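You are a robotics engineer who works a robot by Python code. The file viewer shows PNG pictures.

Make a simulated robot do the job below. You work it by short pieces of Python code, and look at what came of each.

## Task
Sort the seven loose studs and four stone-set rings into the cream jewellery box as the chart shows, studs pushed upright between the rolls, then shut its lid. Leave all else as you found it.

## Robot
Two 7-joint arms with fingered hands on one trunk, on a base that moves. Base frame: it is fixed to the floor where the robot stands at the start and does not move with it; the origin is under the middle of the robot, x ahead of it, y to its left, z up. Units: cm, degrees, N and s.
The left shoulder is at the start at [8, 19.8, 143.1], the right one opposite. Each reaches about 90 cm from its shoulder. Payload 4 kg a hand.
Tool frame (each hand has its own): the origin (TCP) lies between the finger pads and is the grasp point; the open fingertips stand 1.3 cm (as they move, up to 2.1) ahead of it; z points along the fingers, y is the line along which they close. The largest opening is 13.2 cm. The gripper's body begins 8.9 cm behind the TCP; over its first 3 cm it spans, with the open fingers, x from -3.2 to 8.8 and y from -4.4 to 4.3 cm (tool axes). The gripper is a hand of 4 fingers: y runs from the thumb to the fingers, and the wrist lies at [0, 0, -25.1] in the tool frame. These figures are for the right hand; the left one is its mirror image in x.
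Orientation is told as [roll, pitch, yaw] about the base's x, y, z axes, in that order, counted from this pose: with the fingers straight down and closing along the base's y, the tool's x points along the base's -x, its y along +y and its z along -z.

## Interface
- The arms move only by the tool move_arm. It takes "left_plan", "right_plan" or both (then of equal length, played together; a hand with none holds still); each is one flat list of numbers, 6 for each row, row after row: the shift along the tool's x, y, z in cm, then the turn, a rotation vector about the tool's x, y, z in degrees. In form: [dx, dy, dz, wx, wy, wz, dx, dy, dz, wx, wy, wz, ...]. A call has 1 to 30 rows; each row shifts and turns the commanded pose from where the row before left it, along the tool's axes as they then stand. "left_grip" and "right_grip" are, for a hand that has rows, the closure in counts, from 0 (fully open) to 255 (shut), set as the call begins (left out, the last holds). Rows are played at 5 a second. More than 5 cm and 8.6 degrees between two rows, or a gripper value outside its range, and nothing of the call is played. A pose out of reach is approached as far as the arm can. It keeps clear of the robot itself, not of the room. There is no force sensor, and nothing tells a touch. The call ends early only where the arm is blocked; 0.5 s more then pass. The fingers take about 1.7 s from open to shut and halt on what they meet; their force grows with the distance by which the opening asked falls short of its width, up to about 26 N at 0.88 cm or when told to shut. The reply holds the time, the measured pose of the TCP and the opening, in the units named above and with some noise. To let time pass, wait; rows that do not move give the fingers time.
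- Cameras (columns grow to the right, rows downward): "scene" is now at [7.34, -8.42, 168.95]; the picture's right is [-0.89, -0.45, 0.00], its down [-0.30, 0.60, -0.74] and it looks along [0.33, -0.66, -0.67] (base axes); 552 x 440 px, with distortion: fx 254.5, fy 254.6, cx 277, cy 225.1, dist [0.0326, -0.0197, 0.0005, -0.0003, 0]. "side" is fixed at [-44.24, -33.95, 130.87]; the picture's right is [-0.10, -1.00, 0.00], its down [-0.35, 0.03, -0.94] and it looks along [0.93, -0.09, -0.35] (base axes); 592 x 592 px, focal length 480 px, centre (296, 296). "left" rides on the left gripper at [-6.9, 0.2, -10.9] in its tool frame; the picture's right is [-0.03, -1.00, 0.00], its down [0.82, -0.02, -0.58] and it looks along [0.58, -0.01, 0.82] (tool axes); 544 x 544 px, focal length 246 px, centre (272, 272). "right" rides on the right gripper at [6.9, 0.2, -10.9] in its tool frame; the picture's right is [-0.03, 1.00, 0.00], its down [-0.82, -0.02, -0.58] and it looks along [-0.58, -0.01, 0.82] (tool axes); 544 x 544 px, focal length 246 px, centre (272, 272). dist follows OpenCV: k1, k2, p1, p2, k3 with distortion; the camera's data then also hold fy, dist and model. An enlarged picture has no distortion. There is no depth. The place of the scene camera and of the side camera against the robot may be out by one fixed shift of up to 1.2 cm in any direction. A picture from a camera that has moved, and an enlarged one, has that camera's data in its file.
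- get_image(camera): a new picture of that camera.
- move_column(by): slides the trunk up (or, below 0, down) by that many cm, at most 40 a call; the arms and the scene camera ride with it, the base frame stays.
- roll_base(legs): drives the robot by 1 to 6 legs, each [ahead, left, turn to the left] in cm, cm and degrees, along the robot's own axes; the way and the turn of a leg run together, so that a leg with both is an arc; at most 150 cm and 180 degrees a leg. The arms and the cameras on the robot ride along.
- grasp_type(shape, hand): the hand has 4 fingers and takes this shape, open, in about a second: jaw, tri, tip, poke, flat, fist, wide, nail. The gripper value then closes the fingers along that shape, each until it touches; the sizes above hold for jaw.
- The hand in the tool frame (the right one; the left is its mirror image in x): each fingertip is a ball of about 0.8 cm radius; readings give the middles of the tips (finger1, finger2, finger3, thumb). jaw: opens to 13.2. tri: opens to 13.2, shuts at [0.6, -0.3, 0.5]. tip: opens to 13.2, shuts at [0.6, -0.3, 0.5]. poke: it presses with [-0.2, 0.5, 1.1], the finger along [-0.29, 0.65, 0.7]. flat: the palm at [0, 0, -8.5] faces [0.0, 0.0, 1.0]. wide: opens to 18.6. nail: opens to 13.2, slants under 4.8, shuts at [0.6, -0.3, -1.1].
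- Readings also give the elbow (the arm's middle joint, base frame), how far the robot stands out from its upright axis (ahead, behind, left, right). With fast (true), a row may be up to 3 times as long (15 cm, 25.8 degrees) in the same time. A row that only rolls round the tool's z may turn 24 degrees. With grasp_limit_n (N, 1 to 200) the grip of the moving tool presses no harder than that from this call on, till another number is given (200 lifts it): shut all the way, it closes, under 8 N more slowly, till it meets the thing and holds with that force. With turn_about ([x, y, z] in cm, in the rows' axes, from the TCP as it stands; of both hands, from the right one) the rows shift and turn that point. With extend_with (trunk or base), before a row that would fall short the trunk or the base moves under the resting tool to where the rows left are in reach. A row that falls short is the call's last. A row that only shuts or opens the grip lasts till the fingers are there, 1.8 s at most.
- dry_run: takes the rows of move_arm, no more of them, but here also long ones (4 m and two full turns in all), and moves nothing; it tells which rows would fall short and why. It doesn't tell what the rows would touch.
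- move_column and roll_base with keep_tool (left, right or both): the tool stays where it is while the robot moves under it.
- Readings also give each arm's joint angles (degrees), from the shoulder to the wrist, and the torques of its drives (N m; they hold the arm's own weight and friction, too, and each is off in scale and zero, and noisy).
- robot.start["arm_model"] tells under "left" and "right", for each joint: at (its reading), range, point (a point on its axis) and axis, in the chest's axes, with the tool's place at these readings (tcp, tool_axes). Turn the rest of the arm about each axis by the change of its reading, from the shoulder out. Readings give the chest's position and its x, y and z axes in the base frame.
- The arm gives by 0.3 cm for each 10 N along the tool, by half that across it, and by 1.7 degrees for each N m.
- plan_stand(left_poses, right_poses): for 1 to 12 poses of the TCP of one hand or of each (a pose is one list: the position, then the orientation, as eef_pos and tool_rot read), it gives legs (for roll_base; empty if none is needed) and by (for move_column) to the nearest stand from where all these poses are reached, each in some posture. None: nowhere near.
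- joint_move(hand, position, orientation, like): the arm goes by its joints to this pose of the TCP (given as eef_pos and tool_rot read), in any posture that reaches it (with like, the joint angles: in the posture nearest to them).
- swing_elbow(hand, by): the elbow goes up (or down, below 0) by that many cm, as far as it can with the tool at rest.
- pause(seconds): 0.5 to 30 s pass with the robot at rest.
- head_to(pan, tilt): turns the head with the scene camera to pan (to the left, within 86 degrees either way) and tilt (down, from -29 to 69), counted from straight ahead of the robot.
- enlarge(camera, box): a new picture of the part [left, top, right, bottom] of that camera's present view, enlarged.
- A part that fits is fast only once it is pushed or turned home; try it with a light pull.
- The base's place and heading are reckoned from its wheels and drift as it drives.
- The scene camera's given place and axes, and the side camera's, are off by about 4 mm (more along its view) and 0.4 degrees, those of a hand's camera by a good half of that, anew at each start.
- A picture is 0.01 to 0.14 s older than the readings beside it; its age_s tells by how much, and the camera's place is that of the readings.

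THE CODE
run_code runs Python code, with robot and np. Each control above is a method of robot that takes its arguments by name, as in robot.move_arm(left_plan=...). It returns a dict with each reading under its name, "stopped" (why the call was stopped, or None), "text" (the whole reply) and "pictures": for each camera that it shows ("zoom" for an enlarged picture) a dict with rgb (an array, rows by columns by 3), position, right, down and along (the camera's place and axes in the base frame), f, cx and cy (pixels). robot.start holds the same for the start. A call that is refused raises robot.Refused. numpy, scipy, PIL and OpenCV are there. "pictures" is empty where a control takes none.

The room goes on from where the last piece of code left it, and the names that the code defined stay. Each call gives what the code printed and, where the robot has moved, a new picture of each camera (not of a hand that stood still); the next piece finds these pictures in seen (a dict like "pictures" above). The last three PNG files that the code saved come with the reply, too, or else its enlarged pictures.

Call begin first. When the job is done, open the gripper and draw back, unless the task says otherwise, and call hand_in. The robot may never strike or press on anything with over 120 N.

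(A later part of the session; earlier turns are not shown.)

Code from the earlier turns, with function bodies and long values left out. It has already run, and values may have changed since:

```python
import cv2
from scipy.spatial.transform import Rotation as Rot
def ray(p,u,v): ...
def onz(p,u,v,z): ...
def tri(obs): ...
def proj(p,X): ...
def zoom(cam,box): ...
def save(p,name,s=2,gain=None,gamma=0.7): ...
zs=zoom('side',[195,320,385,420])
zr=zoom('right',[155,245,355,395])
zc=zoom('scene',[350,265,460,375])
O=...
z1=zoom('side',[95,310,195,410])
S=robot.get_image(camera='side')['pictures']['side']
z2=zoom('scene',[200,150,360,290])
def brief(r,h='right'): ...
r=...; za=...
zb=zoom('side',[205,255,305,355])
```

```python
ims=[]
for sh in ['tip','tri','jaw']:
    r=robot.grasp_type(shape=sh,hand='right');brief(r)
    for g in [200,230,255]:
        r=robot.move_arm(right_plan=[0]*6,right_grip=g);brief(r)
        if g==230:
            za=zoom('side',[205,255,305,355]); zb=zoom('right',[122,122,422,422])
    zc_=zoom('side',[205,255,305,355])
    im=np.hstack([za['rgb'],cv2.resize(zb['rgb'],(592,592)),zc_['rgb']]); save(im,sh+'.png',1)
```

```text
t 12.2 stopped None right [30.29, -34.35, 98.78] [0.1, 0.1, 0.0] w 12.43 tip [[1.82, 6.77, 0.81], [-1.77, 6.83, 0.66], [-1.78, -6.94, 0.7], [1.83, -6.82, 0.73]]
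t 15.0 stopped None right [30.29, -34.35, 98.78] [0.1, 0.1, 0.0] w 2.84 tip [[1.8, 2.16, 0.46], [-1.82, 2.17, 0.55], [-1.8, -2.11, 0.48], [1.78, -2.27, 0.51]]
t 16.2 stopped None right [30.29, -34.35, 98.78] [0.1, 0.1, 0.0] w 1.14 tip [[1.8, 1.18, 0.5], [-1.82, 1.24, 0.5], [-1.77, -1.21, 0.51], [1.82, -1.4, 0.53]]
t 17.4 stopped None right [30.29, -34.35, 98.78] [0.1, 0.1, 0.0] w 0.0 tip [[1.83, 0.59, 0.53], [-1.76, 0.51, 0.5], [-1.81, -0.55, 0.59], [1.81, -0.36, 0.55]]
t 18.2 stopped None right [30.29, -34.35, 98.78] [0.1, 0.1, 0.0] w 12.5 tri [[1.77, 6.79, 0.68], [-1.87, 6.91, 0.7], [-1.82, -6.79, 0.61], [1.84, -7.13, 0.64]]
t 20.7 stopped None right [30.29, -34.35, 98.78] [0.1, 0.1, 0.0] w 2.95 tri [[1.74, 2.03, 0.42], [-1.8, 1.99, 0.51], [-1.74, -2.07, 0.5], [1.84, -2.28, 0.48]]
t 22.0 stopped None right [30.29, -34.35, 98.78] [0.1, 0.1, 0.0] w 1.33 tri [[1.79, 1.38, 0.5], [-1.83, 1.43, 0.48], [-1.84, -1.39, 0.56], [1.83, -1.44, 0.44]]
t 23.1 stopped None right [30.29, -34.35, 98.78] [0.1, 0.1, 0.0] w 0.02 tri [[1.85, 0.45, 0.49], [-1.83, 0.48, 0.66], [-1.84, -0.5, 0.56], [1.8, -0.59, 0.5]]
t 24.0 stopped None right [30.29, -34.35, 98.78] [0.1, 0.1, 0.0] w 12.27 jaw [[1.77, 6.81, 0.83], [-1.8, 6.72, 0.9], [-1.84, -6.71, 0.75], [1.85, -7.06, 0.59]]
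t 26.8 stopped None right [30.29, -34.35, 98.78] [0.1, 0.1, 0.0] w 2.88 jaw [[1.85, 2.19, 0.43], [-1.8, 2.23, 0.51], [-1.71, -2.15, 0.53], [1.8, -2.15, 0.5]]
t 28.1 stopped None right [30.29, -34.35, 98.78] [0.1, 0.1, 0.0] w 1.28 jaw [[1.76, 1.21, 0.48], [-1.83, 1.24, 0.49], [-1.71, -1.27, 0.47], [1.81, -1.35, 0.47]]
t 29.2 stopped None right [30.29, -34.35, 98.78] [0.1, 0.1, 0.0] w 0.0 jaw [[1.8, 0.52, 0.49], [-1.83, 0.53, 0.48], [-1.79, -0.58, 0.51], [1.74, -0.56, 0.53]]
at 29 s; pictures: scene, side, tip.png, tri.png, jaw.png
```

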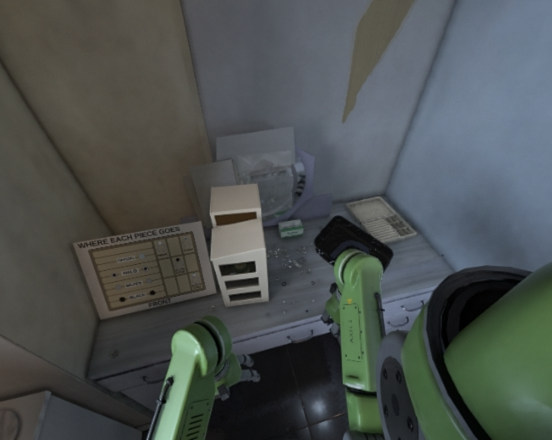

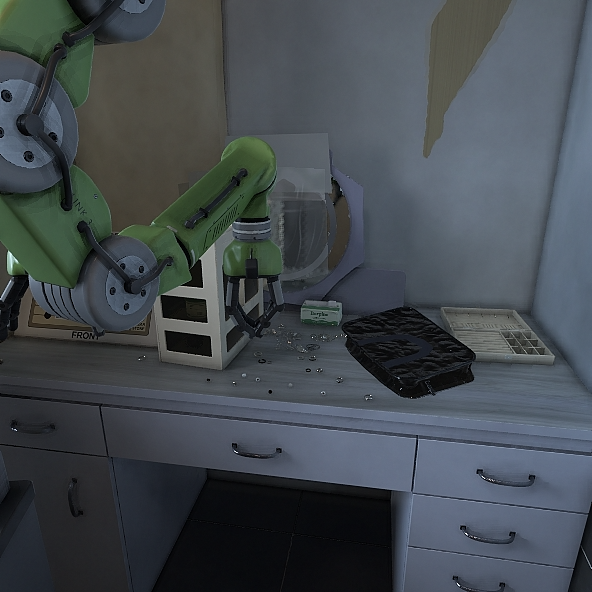

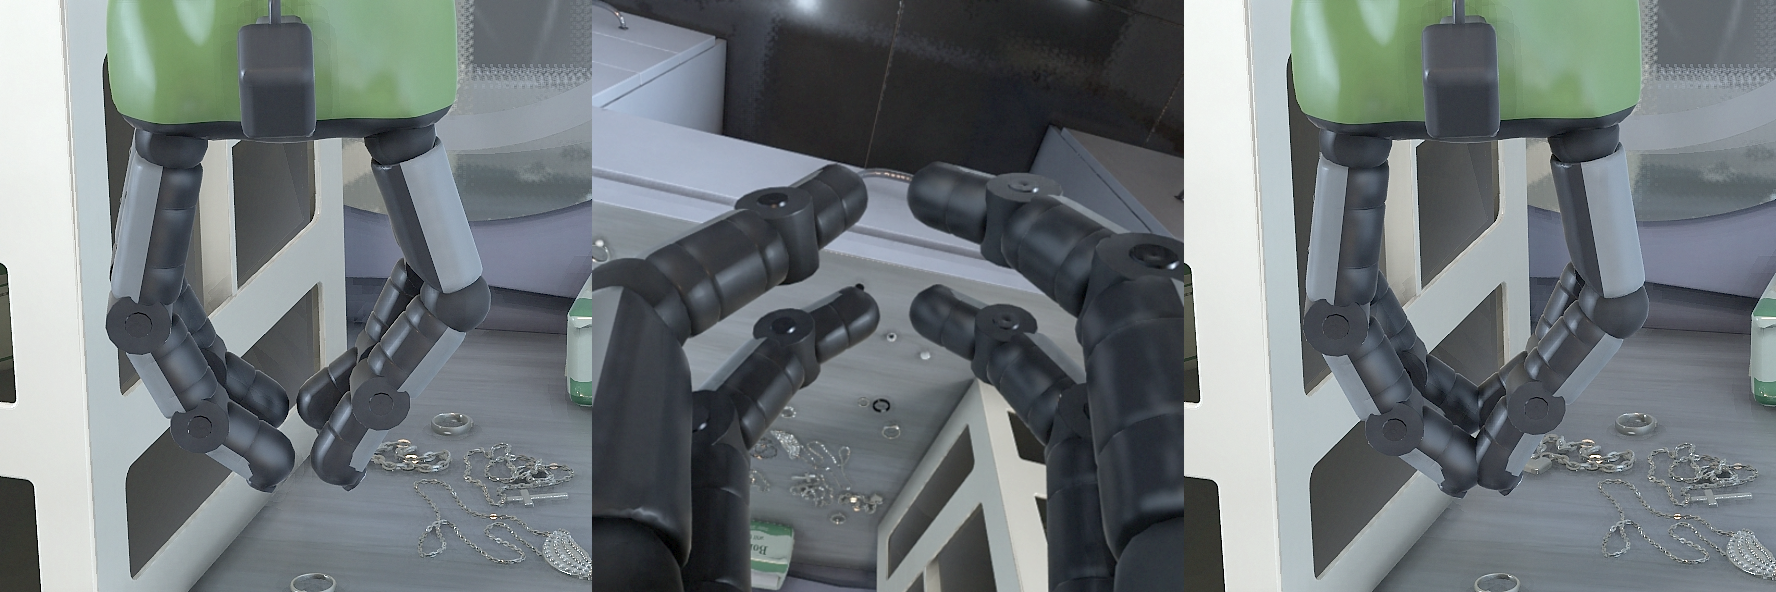

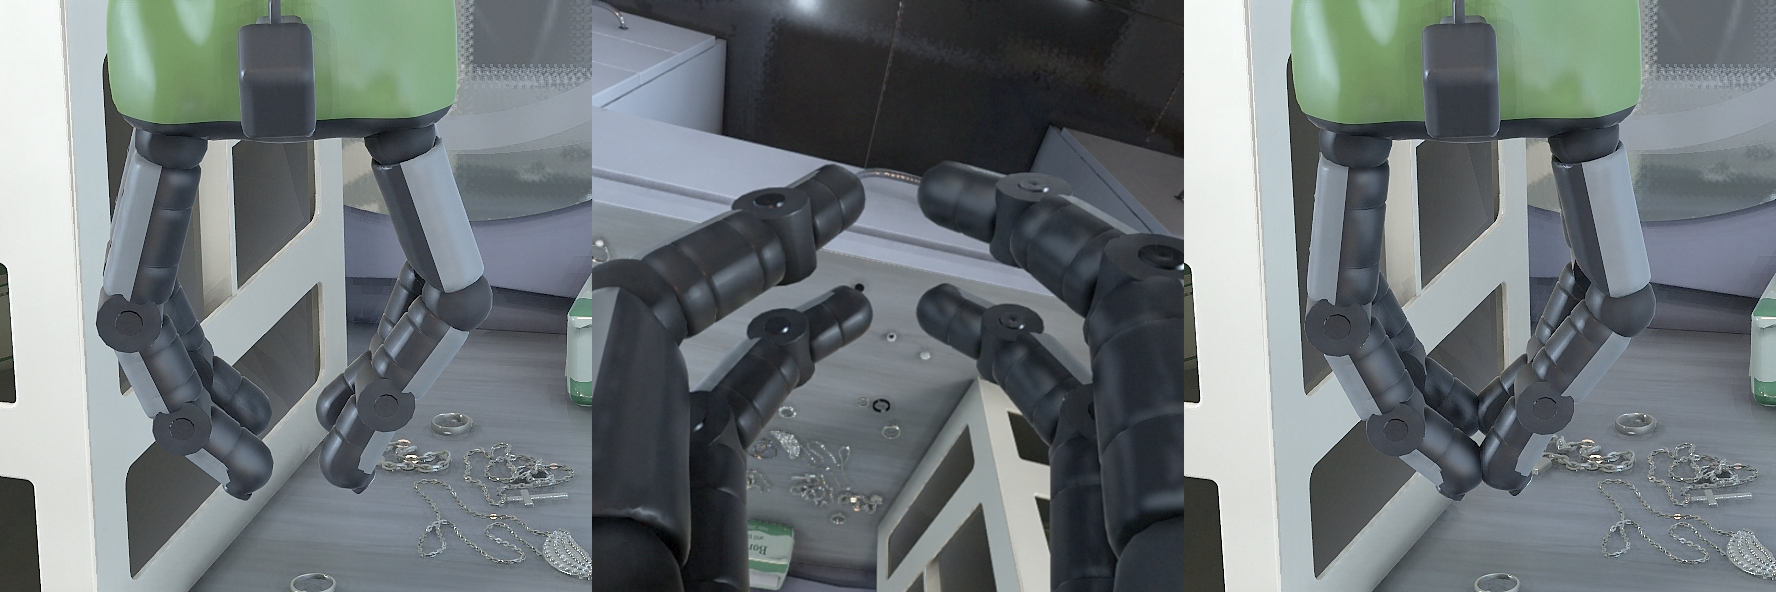

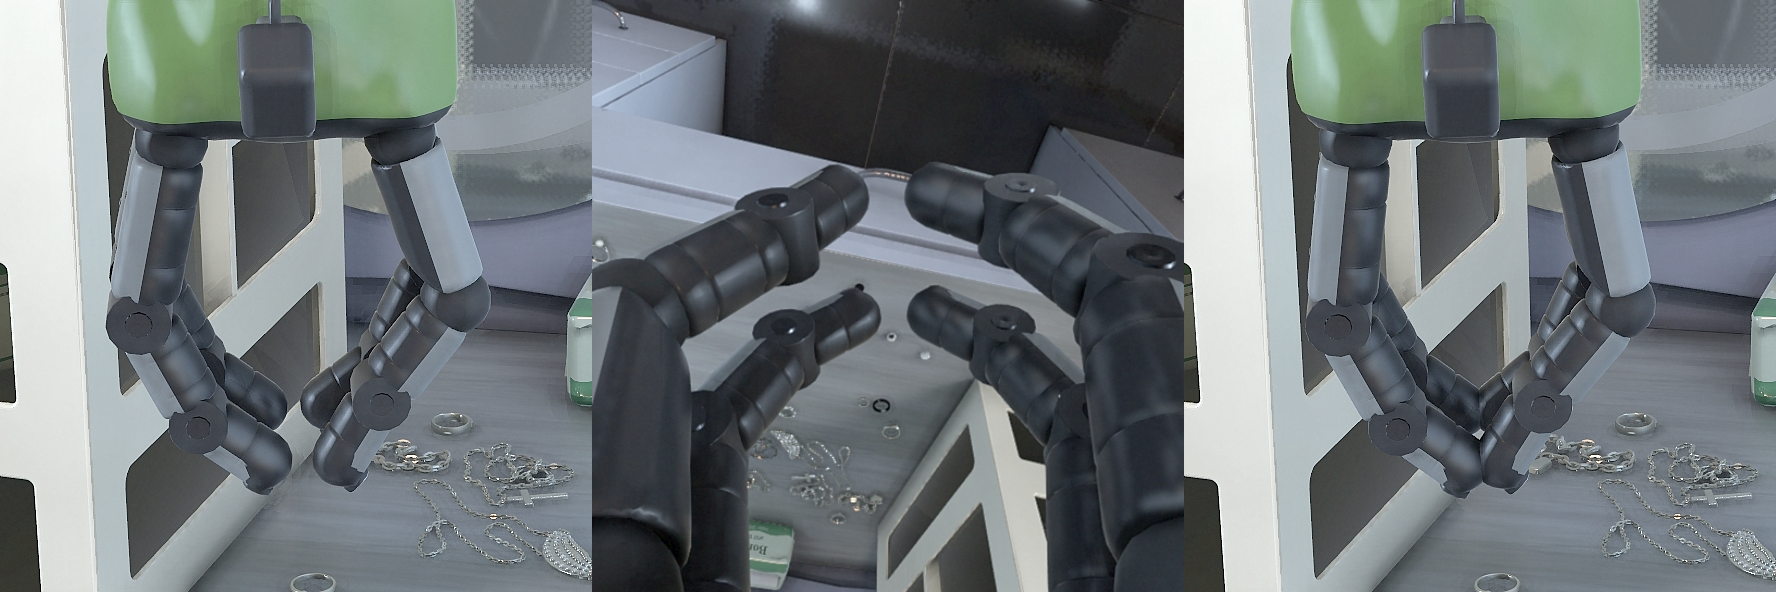

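```python
AM=robot.start['arm_model']
R0=np.array([[-1,0,0],[0,1,0],[0,0,-1.]])
def rpy2R(rpy): return Rot.from_euler('xyz',rpy,degrees=True).as_matrix()@R0
def R2rpy(R): return Rot.from_matrix(R@R0.T).as_euler('xyz',degrees=True)
def fk(q,h='right',pts=False):
    m=AM[h];R=np.eye(3);t=np.zeros(3);P=[];Ax=[]
    for i in range(7):
        ax=np.array(m['axis'][i]);ax=ax/np.linalg.norm(ax);p=np.array(m['point'][i])
        P.append(R@p+t);Ax.append(R@ax)
        Ri=Rot.from_rotvec(ax*np.radians(q[i]-m['at'][i])).as_matrix()
        t=t+R@(p-Ri@p);R=R@Ri
    X=R@np.array(m['tcp'])+t;RR=R@np.array(m['tool_axes']).T
    return (X,RR,np.array(P),np.array(Ax)) if pts else (X,RR)
def ik(X,R,q0,h='right',it=60):
    q=np.array(q0,float);rg=np.array(AM[h]['range'])
    for k in range(it):
        x,r,P,Ax=fk(q,h,True)
        e=np.r_[X-x,20*Rot.from_matrix(R@r.T).as_rotvec()]
        if np.linalg.norm(e)<0.02: break
        J=np.array([np.r_[np.cross(Ax[i],x-P[i]),20*Ax[i]] for i in range(7)]).T
        dq=np.degrees(J.T@np.linalg.solve(J@J.T+4*np.eye(6),e))
        dq*=min(1,20/np.abs(dq).max())
        q=np.clip(q+dq,rg[:,0]+2,rg[:,1]-2)
    return q,np.linalg.norm(e)
c15,s15=np.cos(np.radians(15)),np.sin(np.radians(15))
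DA=np.array([c15,-s15,0]);DB=np.array([s15,c15,0]);DZ=np.array([0,0,1.]);D=np.array([DA,DB,DZ]).T
def w2d(X): return D.T@np.array(X,float)
def d2w(X): return D@np.array(X,float)
def Rtool(az,tilt):
    # desk frame; camera side (+x) faces azimuth az; tilt>0 lifts the camera side (fingers point toward az)
    a=np.radians(az);t=np.radians(tilt);h=np.array([np.cos(a),np.sin(a),0])
    z=np.sin(t)*h-np.cos(t)*DZ;x=np.cos(t)*h+np.sin(t)*DZ
    return np.array([x,np.cross(z,x),z]).T
rng=np.random.default_rng(0)
rg=np.array(AM['right']['range'])
def best(Xd,Rd,st,n=12):
    out=[]
    for i in range(n):
        q,e=ik(np.array(Xd)-np.array(st),Rd,rng.uniform(rg[:,0],rg[:,1]))
        if e<0.1: out.append((np.minimum(q-rg[:,0],rg[:,1]-q).min(),q))
    out.sort(key=lambda a:-a[0]);return out
Rp=robot.start['pictures']['left']
print('base front',w2d(onz(Rp,262,160,25)),onz(Rp,262,160,25),onz(Rp,262,160,30))
for st in [(18,-42,130),(18,-42,118)]:
    for n,(X,R) in {'pickB1':((57,-15,78),Rtool(0,70)),'pickB2':((56,-36,78),Rtool(0,70)),'ins0':((88,-72,79),Rtool(0,5)),'ins180':((88,-72,79),Rtool(180,5)),'ins90':((88,-72,79),Rtool(90,5)),'ins-90':((88,-72,79),Rtool(-90,5)),'lid':((106,-75,80),Rtool(180,-20))}.items():
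        o=best(X,R,st)
        print(st,n,len(o),[(round(m),q.round().astype(int).tolist()) for m,q in o[:2]])
```

```text
base front [21.26357276  6.90553277 25.        ] [22.32631749  1.16681485 25.        ] [23.28825161  0.99959319 30.        ]
(18, -42, 130) pickB1 5 [(20, [-81, 38, -6, 30, -51, -87, -130]), (20, [-81, 35, 2, 22, -52, -86, -128])]
(18, -42, 130) pickB2 8 [(31, [-76, -35, 55, 47, 80, 83, -6]), (31, [-76, -31, 45, 56, 81, 84, -10])]
(18, -42, 130) ins0 0 []
(18, -42, 130) ins180 0 []
(18, -42, 130) ins90 0 []
(18, -42, 130) ins-90 0 []
(18, -42, 130) lid 0 []
(18, -42, 118) pickB1 6 [(26, [-81, 12, 28, 49, 81, 97, -31]), (26, [-81, 18, 12, 61, 80, 99, -35])]
(18, -42, 118) pickB2 2 [(31, [-76, -32, 35, 92, 83, 94, -39]), (6, [-76, -12, -2, 115, -38, -97, -166])]
(18, -42, 118) ins0 10 [(33, [10, 53, 9, 35, 38, -114, 118]), (25, [10, 51, 17, 27, 37, -110, 116])]
(18, -42, 118) ins180 0 []
(18, -42, 118) ins90 0 []
(18, -42, 118) ins-90 3 [(22, [7, 65, 1, 24, 140, 109, -42]), (11, [7, 72, -15, 35, 31, -111, -151])]
(18, -42, 118) lid 0 []
at 29 s; pictures: none, as the robot has not moved
```

```python
def ona(p,u,v,a):
    o,d=ray(p,u,v);o=w2d(o);d=w2d(d);return o+d*(a-o[0])/d[0]
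for n,(u,v) in {'holeL':(112,458),'holeR':(411,492),'holeR2':(391,490),'handle':(505,483)}.items(): print(n,ona(S,u,v,52).round(1))
r=robot.get_image(camera='right');Rr=r['pictures']['right'];save(Rr,'a.png',1.6)
r=robot.get_image(camera='left');Lp=r['pictures']['left'];save(Lp,'b.png',1.6)
for uv in [(200,185),(328,185),(262,160),(205,260),(322,262),(228,240),(300,240)]: print(uv,onz(Lp,*uv,25).round(1))
r=robot.head_to(pan=-85,tilt=55)
```

```text
holeL [52.  14.6 54.5]
holeR [ 52.  -55.4  54.7]
holeR2 [ 52.  -51.2  54.6]
handle [ 52.  -74.1  59.8]
(200, 185) [13.8 22.3 25. ]
(328, 185) [ 14.9 -21.2  25. ]
(262, 160) [22.2  1.2 25. ]
(205, 260) [-16.5  24.6  25. ]
(322, 262) [-16.2 -23.6  25. ]
(228, 240) [-7.  14.4 25. ]
(300, 240) [ -6.3 -13.6  25. ]
at 31 s; pictures: scene, side, a.png, b.png
```

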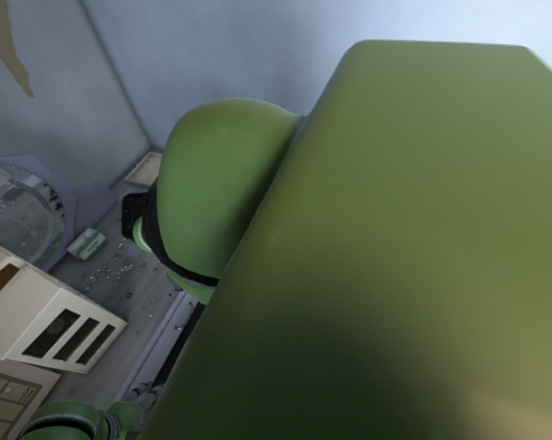

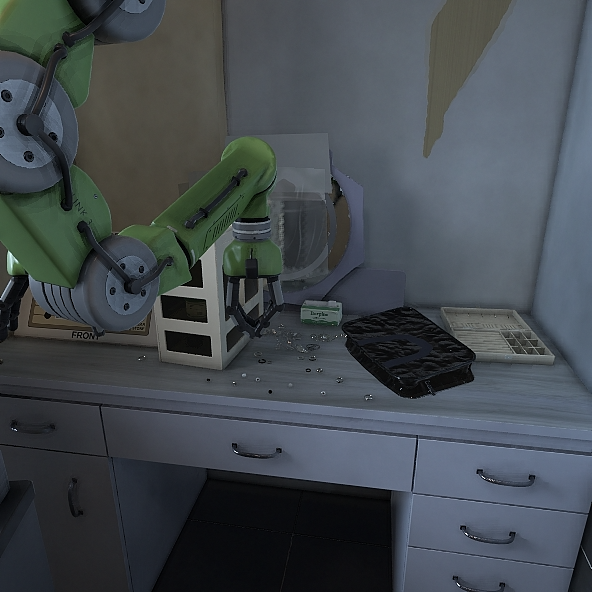

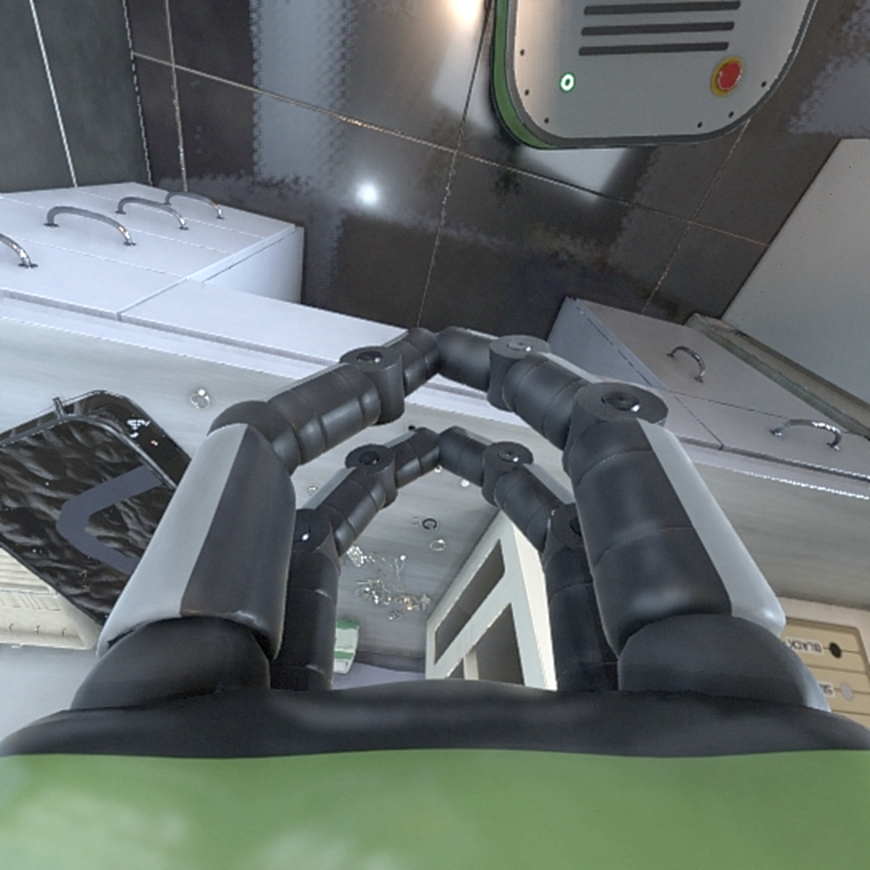

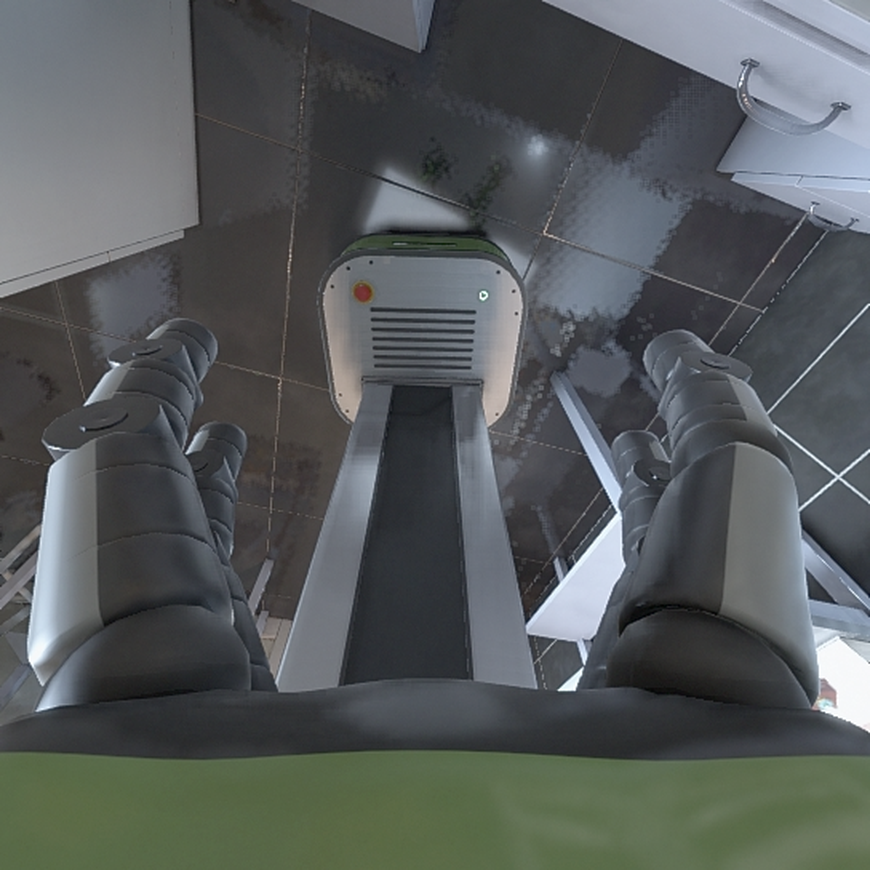

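```python
for n,uv in {'leg':(558,373),'cabR corner':(733,182),'wallbase1':(825,235),'wallbase2':(730,350),'wallbase3':(560,545),'leg2':(560,560),'cabL':(420,52),'lefttable':(198,226)}.items(): 
    X=onz(Lp,uv[0]/1.6,uv[1]/1.6,0);print(n,X.round(1),w2d(X).round(1))
for n,uv in {'cabR corner':(302,302),'wall':(135,50),'wall2':(150,185)}.items(): 
    X=onz(Rr,uv[0]/1.6,uv[1]/1.6,0);print(n,X.round(1),w2d(X).round(1))
z=zoom('left',[320,180,544,460]);save(z,'a.png',1.5)
```

```text
leg [-15.  -40.8   0. ] [ -4.  -43.3   0. ]
cabR corner [ 35.4 -71.9   0. ] [ 52.8 -60.3   0. ]
wallbase1 [  24.9 -100.3    0. ] [ 50.  -90.4   0. ]
wallbase2 [ -6.2 -90.4  -0. ] [ 17.4 -89.   -0. ]
wallbase3 [-95.8 -58.3   0. ] [-77.5 -81.1   0. ]
leg2 [-105.9  -60.4    0. ] [-86.7 -85.8   0. ]
cabL [55.9  2.   0. ] [53.5 16.4  0. ]
lefttable [23.  57.3  0. ] [ 7.4 61.3  0. ]
cabR corner [ 55.  -71.4   0. ] [ 71.6 -54.8   0. ]
wall [  4.2 -94.1   0. ] [ 28.4 -89.8   0. ]
wall2 [  27.1 -101.2    0. ] [ 52.3 -90.8   0. ]
at 31 s; pictures: a.png
```

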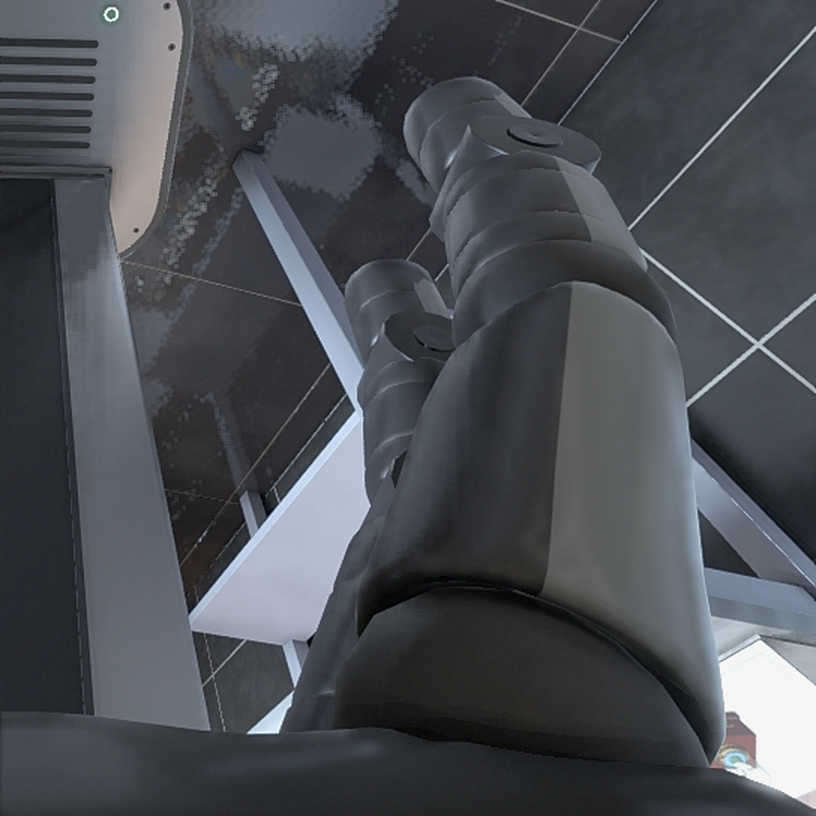

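```python
r=robot.head_to(pan=-30,tilt=45);C1=r['pictures']['scene']
zo=zoom('scene',[200,150,360,290])
r=robot.head_to(pan=-45,tilt=40)
zb=zoom('scene',[230,190,370,300]);save(zb,'a.png',2)
zs2=zoom('side',[335,280,565,420]);save(zs2,'b.png',2)
# organiser: front right top corner lies above its foot
foot=np.array([56.1,-26.7,76])
o,d=ray(zo,459/2,622/2);t=((foot-o)[:2]@d[:2])/(d[:2]@d[:2]);print('org front top',w2d(o+t*d))
for uv in [(113,695),(435,433),(122,492)]: print(w2d(onz(zo,uv[0]/2,uv[1]/2,(o+t*d)[2])))
o,d=ray(zo,428/2,370/2);o=w2d(o);d=w2d(d)
for a in [73,76,79,82]: print(o+d*(a-o[0])/d[0])
```

```text
Traceback (most recent call last):
  File "code12", line 1, in <module>
    r=robot.head_to(pan=-30,tilt=45);C1=r['pictures']['scene']
                                        ~~~~~~~~~~~~~^^^^^^^^^
KeyError: 'scene'
at 32 s; pictures: scene, side
```

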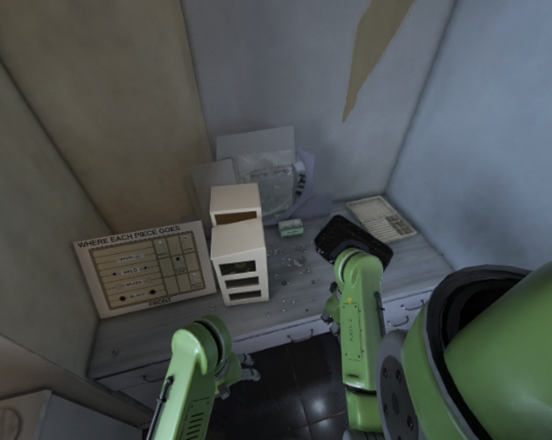

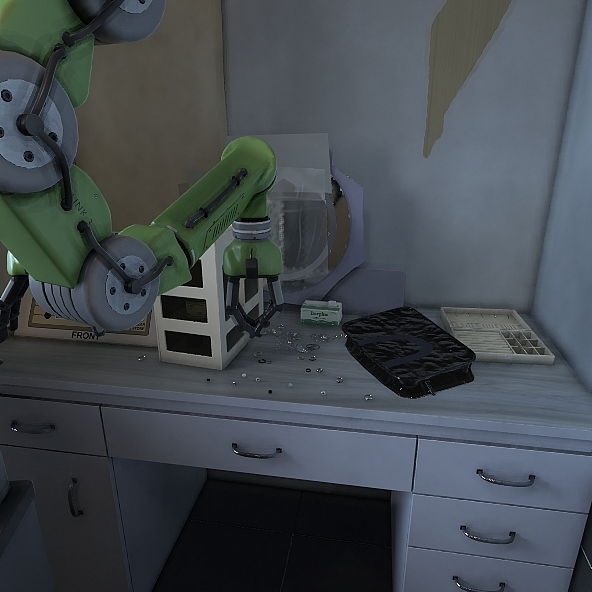

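```python
def img(cam): return robot.get_image(camera=cam)['pictures'][cam]
zo=zoom('scene',[200,150,360,290])
r=robot.head_to(pan=-45,tilt=40)
zb=zoom('scene',[230,190,370,300]);save(zb,'a.png',2)
zs2=zoom('side',[335,280,565,420]);save(zs2,'b.png',2)
foot=np.array([56.1,-26.7,76])
o,d=ray(zo,459/2,622/2);t=((foot-o)[:2]@d[:2])/(d[:2]@d[:2]);print('org front top',w2d(o+t*d))
for uv in [(113,695),(435,433),(122,492)]: print(w2d(onz(zo,uv[0]/2,uv[1]/2,(o+t*d)[2])))
o,d=ray(zo,428/2,370/2);o=w2d(o);d=w2d(d)
for a in [73,76,79,82]: print(o+d*(a-o[0])/d[0])
```

```text
org front top [ 61.12558405 -11.13199629 108.12962888]
[ 61.00722845   5.40253591 108.12962888]
[ 74.37940116 -12.89133013 108.12962888]
[ 74.24541969   3.87604786 108.12962888]
[ 73.         -12.47487438 113.94040114]
[ 76.         -13.00650256 111.26572754]
[ 79.         -13.53813074 108.59105395]
[ 82.         -14.06975891 105.91638035]
at 34 s; pictures: scene, side, a.png, b.png
```

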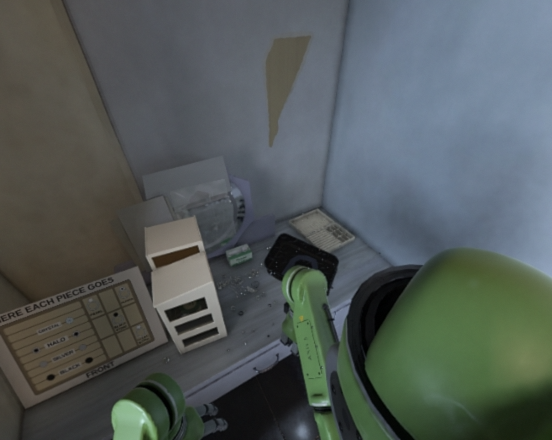

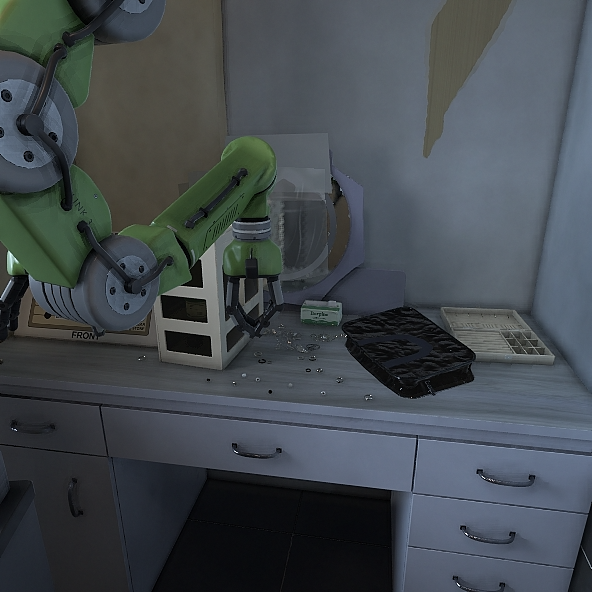

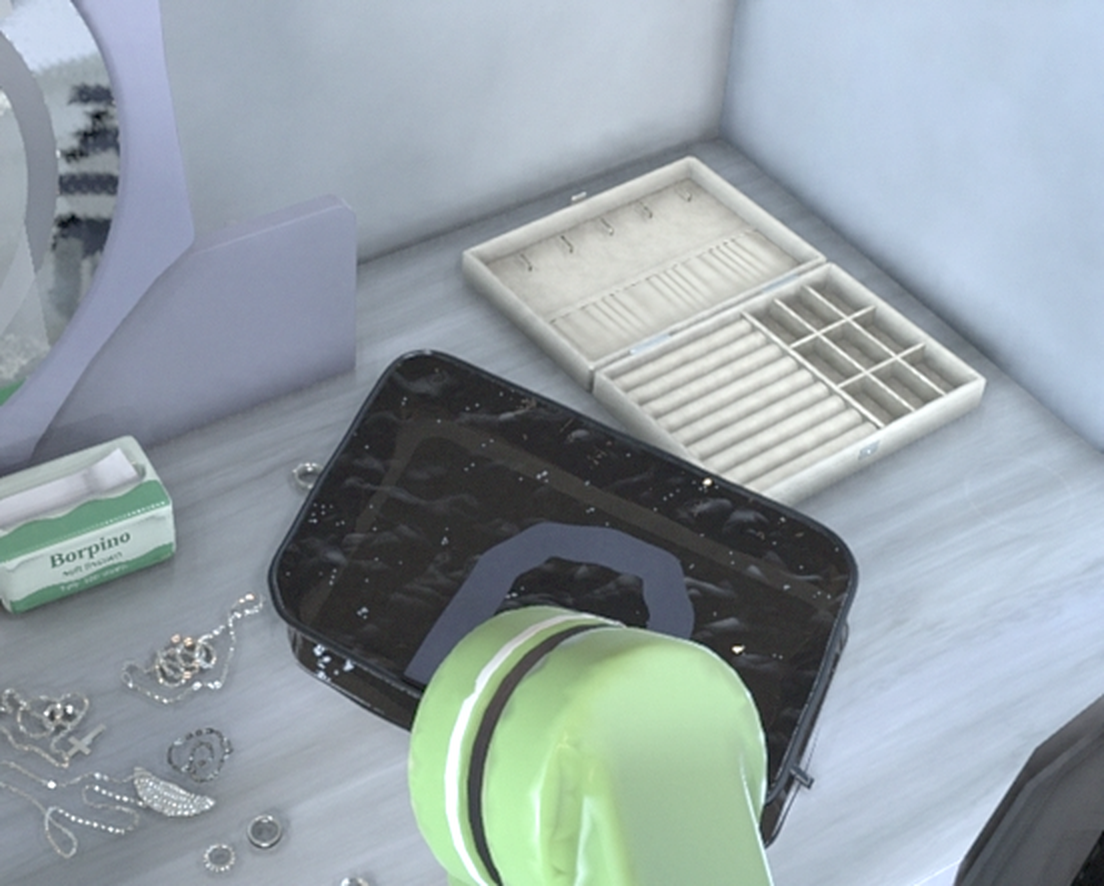

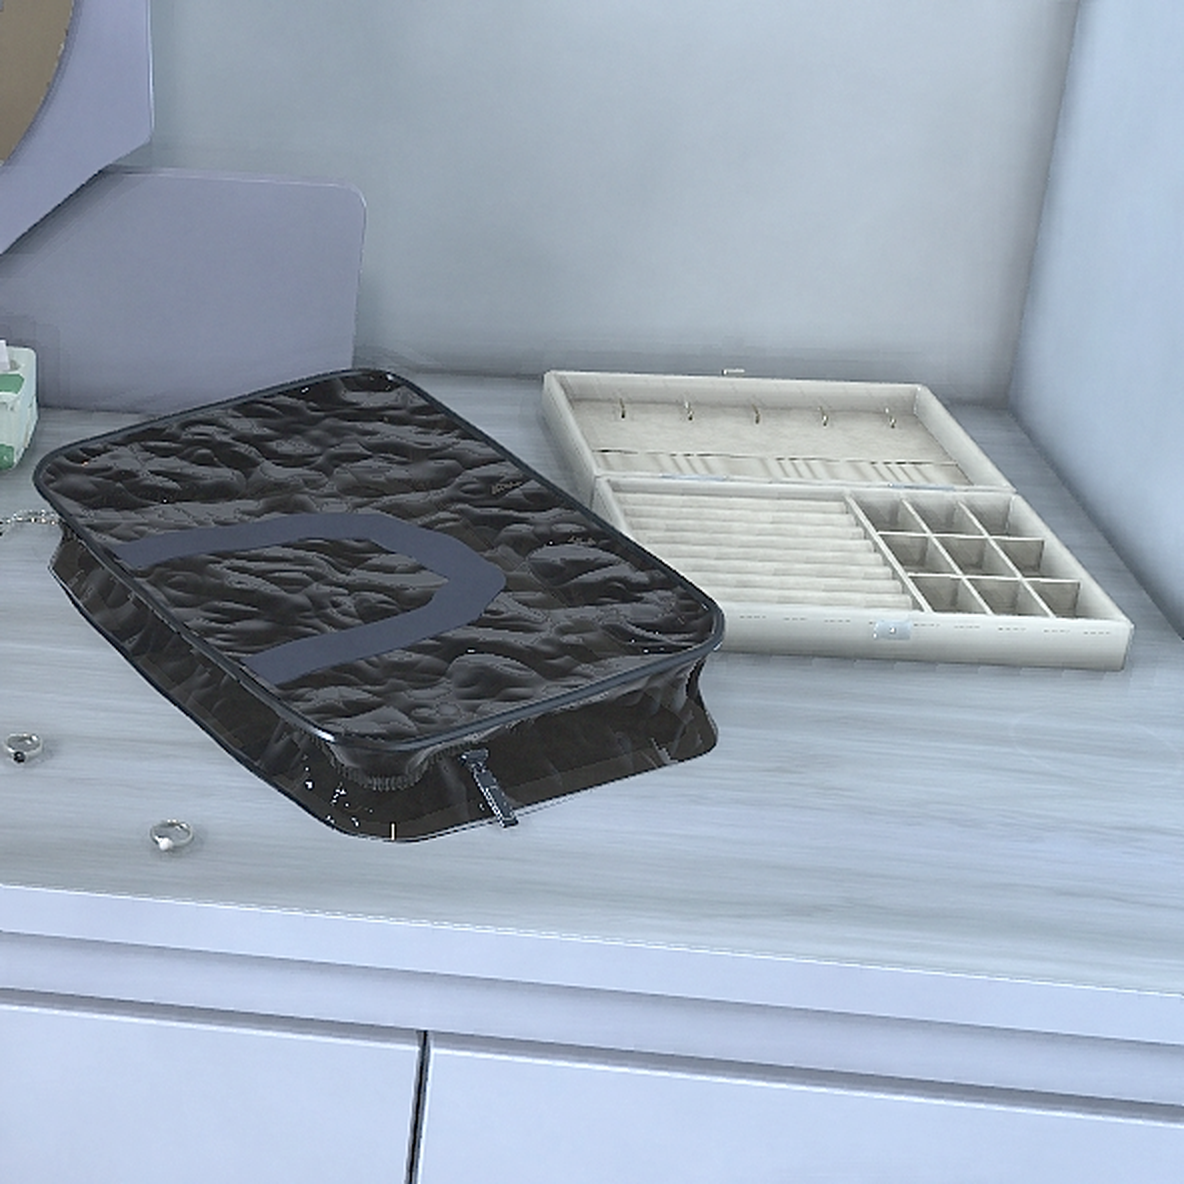

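```python
ST={'r':robot.pause(seconds=0.5)}
def upd(r):
    if 'right_eef_pos' in r: ST['r']=r
    return r
def pose(h='right'):
    r=ST['r'];return np.array(r[h+'_eef_pos'],float),rpy2R(r[h+'_tool_rot'])
def rows_to(X0,Ra,X1,Rb,step=4.0,ang=7.5,about=(0,0,0)):
    ab=np.array(about,float);P0=X0+Ra@ab;P1=X1+Rb@ab
    rv=Rot.from_matrix(Ra.T@Rb).as_rotvec()
    n=int(max(1,np.ceil(max(np.linalg.norm(X1-X0),np.linalg.norm(P1-P0))/step),np.ceil(np.degrees(np.linalg.norm(rv))/ang)))
    rows=[];Xp,Rp_=X0,Ra
    for i in range(1,n+1):
        Ri=Ra@Rot.from_rotvec(rv*i/n).as_matrix();Xi=P0+(P1-P0)*i/n-Ri@ab
        rows.append(np.r_[Rp_.T@(Xi-Xp),np.degrees(rv/n)]);Xp,Rp_=Xi,Ri
    return rows
def play(rows,h='right',grip=None,**kw):
    for i in range(0,len(rows),30):
        a={h+'_plan':[float(round(v,4)) for row in rows[i:i+30] for v in row]}
        if grip is not None: a[h+'_grip']=int(grip)
        r=upd(robot.move_arm(**a,**kw))
        if r['stopped']: print('STOPPED',r['stopped']);break
    return r
def goto(X,R=None,h='right',grip=None,step=4.0,ang=7.5,about=(0,0,0),**kw):
    X0,Ra=pose(h)
    if R is None:R=Ra
    return play(rows_to(X0,Ra,np.array(X,float),R,step,ang,about),h,grip,**kw)
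def dry(X,R,h='right'):
    X0,Ra=pose(h);rows=rows_to(X0,Ra,np.array(X,float),R,8,15)
    return robot.dry_run(**{h+'_plan':[float(v) for row in rows for v in row]})['text']
def zat(cam,X,half=None,p=None):
    p=p or img(cam);u,v=proj(p,X);W=p['rgb'].shape[1];H=p['rgb'].shape[0]
    half=half or W/12
    hh=half*H/W
    u=np.clip(u,half,W-half);v=np.clip(v,hh,H-hh)
    return zoom(cam,[u-half,v-hh,u+half,v+hh])
upd(robot.grasp_type(shape='nail',hand='right'))
X=np.array([18,-48,108.]);
# tool x towards the side camera
v=np.array(S['position'])-X;v/=np.linalg.norm(v);z=np.array([0,0,-1.])-v*(-v[2]);z/=np.linalg.norm(z);Rv=np.array([v,np.cross(z,v),z]).T
print(R2rpy(Rv));print(dry(X,Rv))
```

```text
[-7.95138670e-16  1.97191827e+01 -1.27206825e+01]
right hand would fall short: row 1, 2, 3 (row 1: the arm would meet the robot's body; short by 3.3 cm and 4.0 degrees; no clear posture reaches the last pose from here; it does with the base 7.1 cm ahead and 7.1 to the left; it does with the tool turned by [-3.0, -15.0, 0.0] degrees about the base axes; with extend_with the robot looks for a place from which the rows are in reach)
right fingertips at the last pose, as now bent (base frame): [[17.7, -40.5, 108.0], [20.9, -41.6, 106.7], [17.9, -55.2, 106.8], [14.6, -54.5, 108.0]]
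at 35 s; pictures: scene, right, side
```

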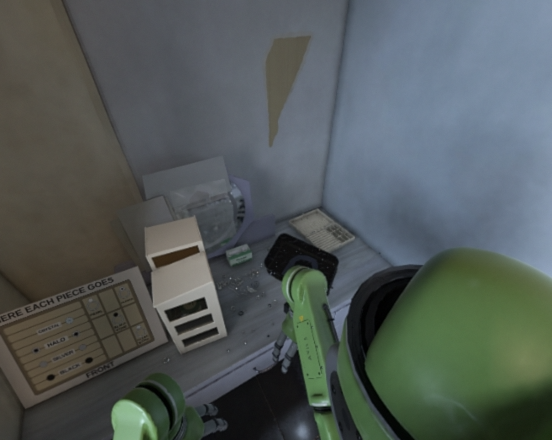

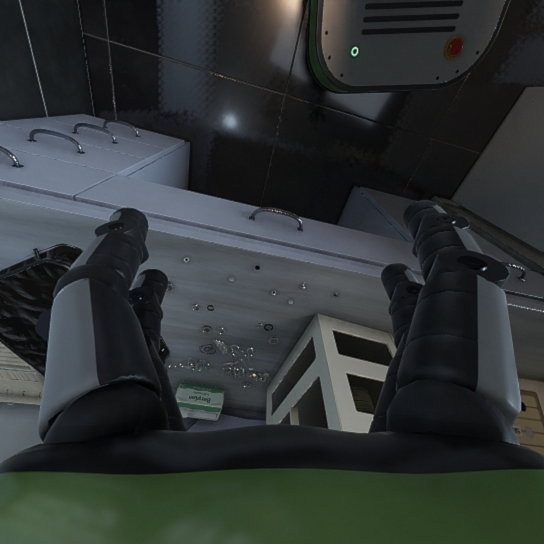

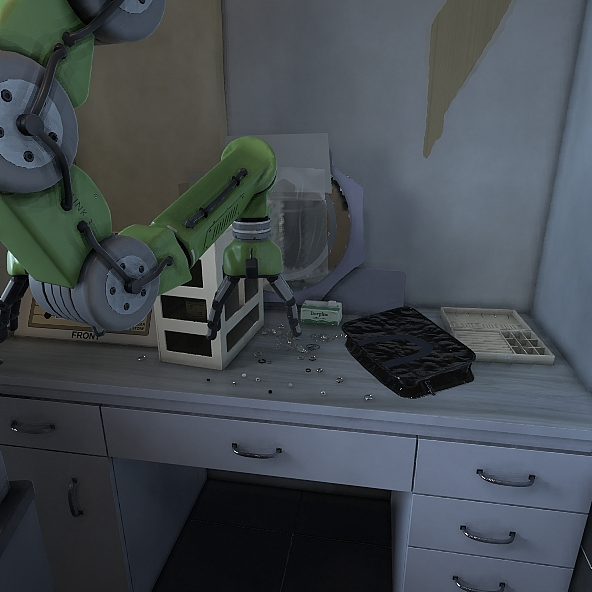

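```python
X=np.array([30.3,-38,99.]);
v=np.array(S['position'])-X;v/=np.linalg.norm(v);z=np.array([0,0,-1.])-v*(-v[2]);z/=np.linalg.norm(z);Rv=np.array([v,np.cross(z,v),z]).T
print(dry(X,Rv))
r=goto(X,Rv,grip=222);r=upd(robot.pause(seconds=1));brief(r)
def crop(p,X,half,s=4):
    u,v=proj(p,X);u=int(round(u));v=int(round(v))
    im=np.pad(p['rgb'],((half,half),(half,half),(0,0)))[v:v+2*half,u:u+2*half]
    return cv2.resize(im,None,fx=s,fy=s,interpolation=cv2.INTER_CUBIC)
Xc,Rc=pose();za=zat('side',Xc);save(crop(za,Xc+Rc@[1.8,0,-1.1],150,4),'a.png',1)
R2=Rv@Rot.from_euler('z',60,degrees=True).as_matrix()
r=goto(X,R2);brief(r)
Xc,Rc=pose();za=zat('side',Xc);save(crop(za,Xc+Rc@[0,0,-1.1],150,4),'b.png',1)
R2=Rv@Rot.from_euler('z',90,degrees=True).as_matrix()
r=goto(X,R2);brief(r)
Xc,Rc=pose();za=zat('side',Xc);save(crop(za,Xc+Rc@[0,0,-1.1],150,4),'c.png',1)
```

```text
every row is in reach
right fingertips at the last pose, as now bent (base frame): [[28.8, -30.6, 99.1], [32.1, -30.8, 97.7], [31.3, -45.4, 97.7], [28.0, -45.3, 99.2]]
t 37.6 stopped None right [30.29, -38.08, 99.01] [-0.3, 23.0, -3.3] w 1.9 nail [[1.81, 1.68, -1.03], [-1.83, 1.67, -1.15], [-1.81, -1.7, -1.17], [1.85, -1.82, -0.99]]
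t 39.7 stopped None right [30.28, -37.99, 99.05] [-20.5, 11.5, -65.2] w 1.7 nail [[1.7, 1.78, -1.1], [-1.83, 1.67, -1.15], [-1.81, -1.7, -1.17], [1.83, -1.62, -1.05]]
t 41.1 stopped None right [30.35, -38.01, 98.8] [-22.9, 0.1, -93.1] w 1.7 nail [[1.7, 1.78, -1.1], [-1.83, 1.67, -1.15], [-1.81, -1.7, -1.17], [1.83, -1.62, -1.05]]
at 41 s; pictures: scene, right, side, a.png, b.png, c.png
```

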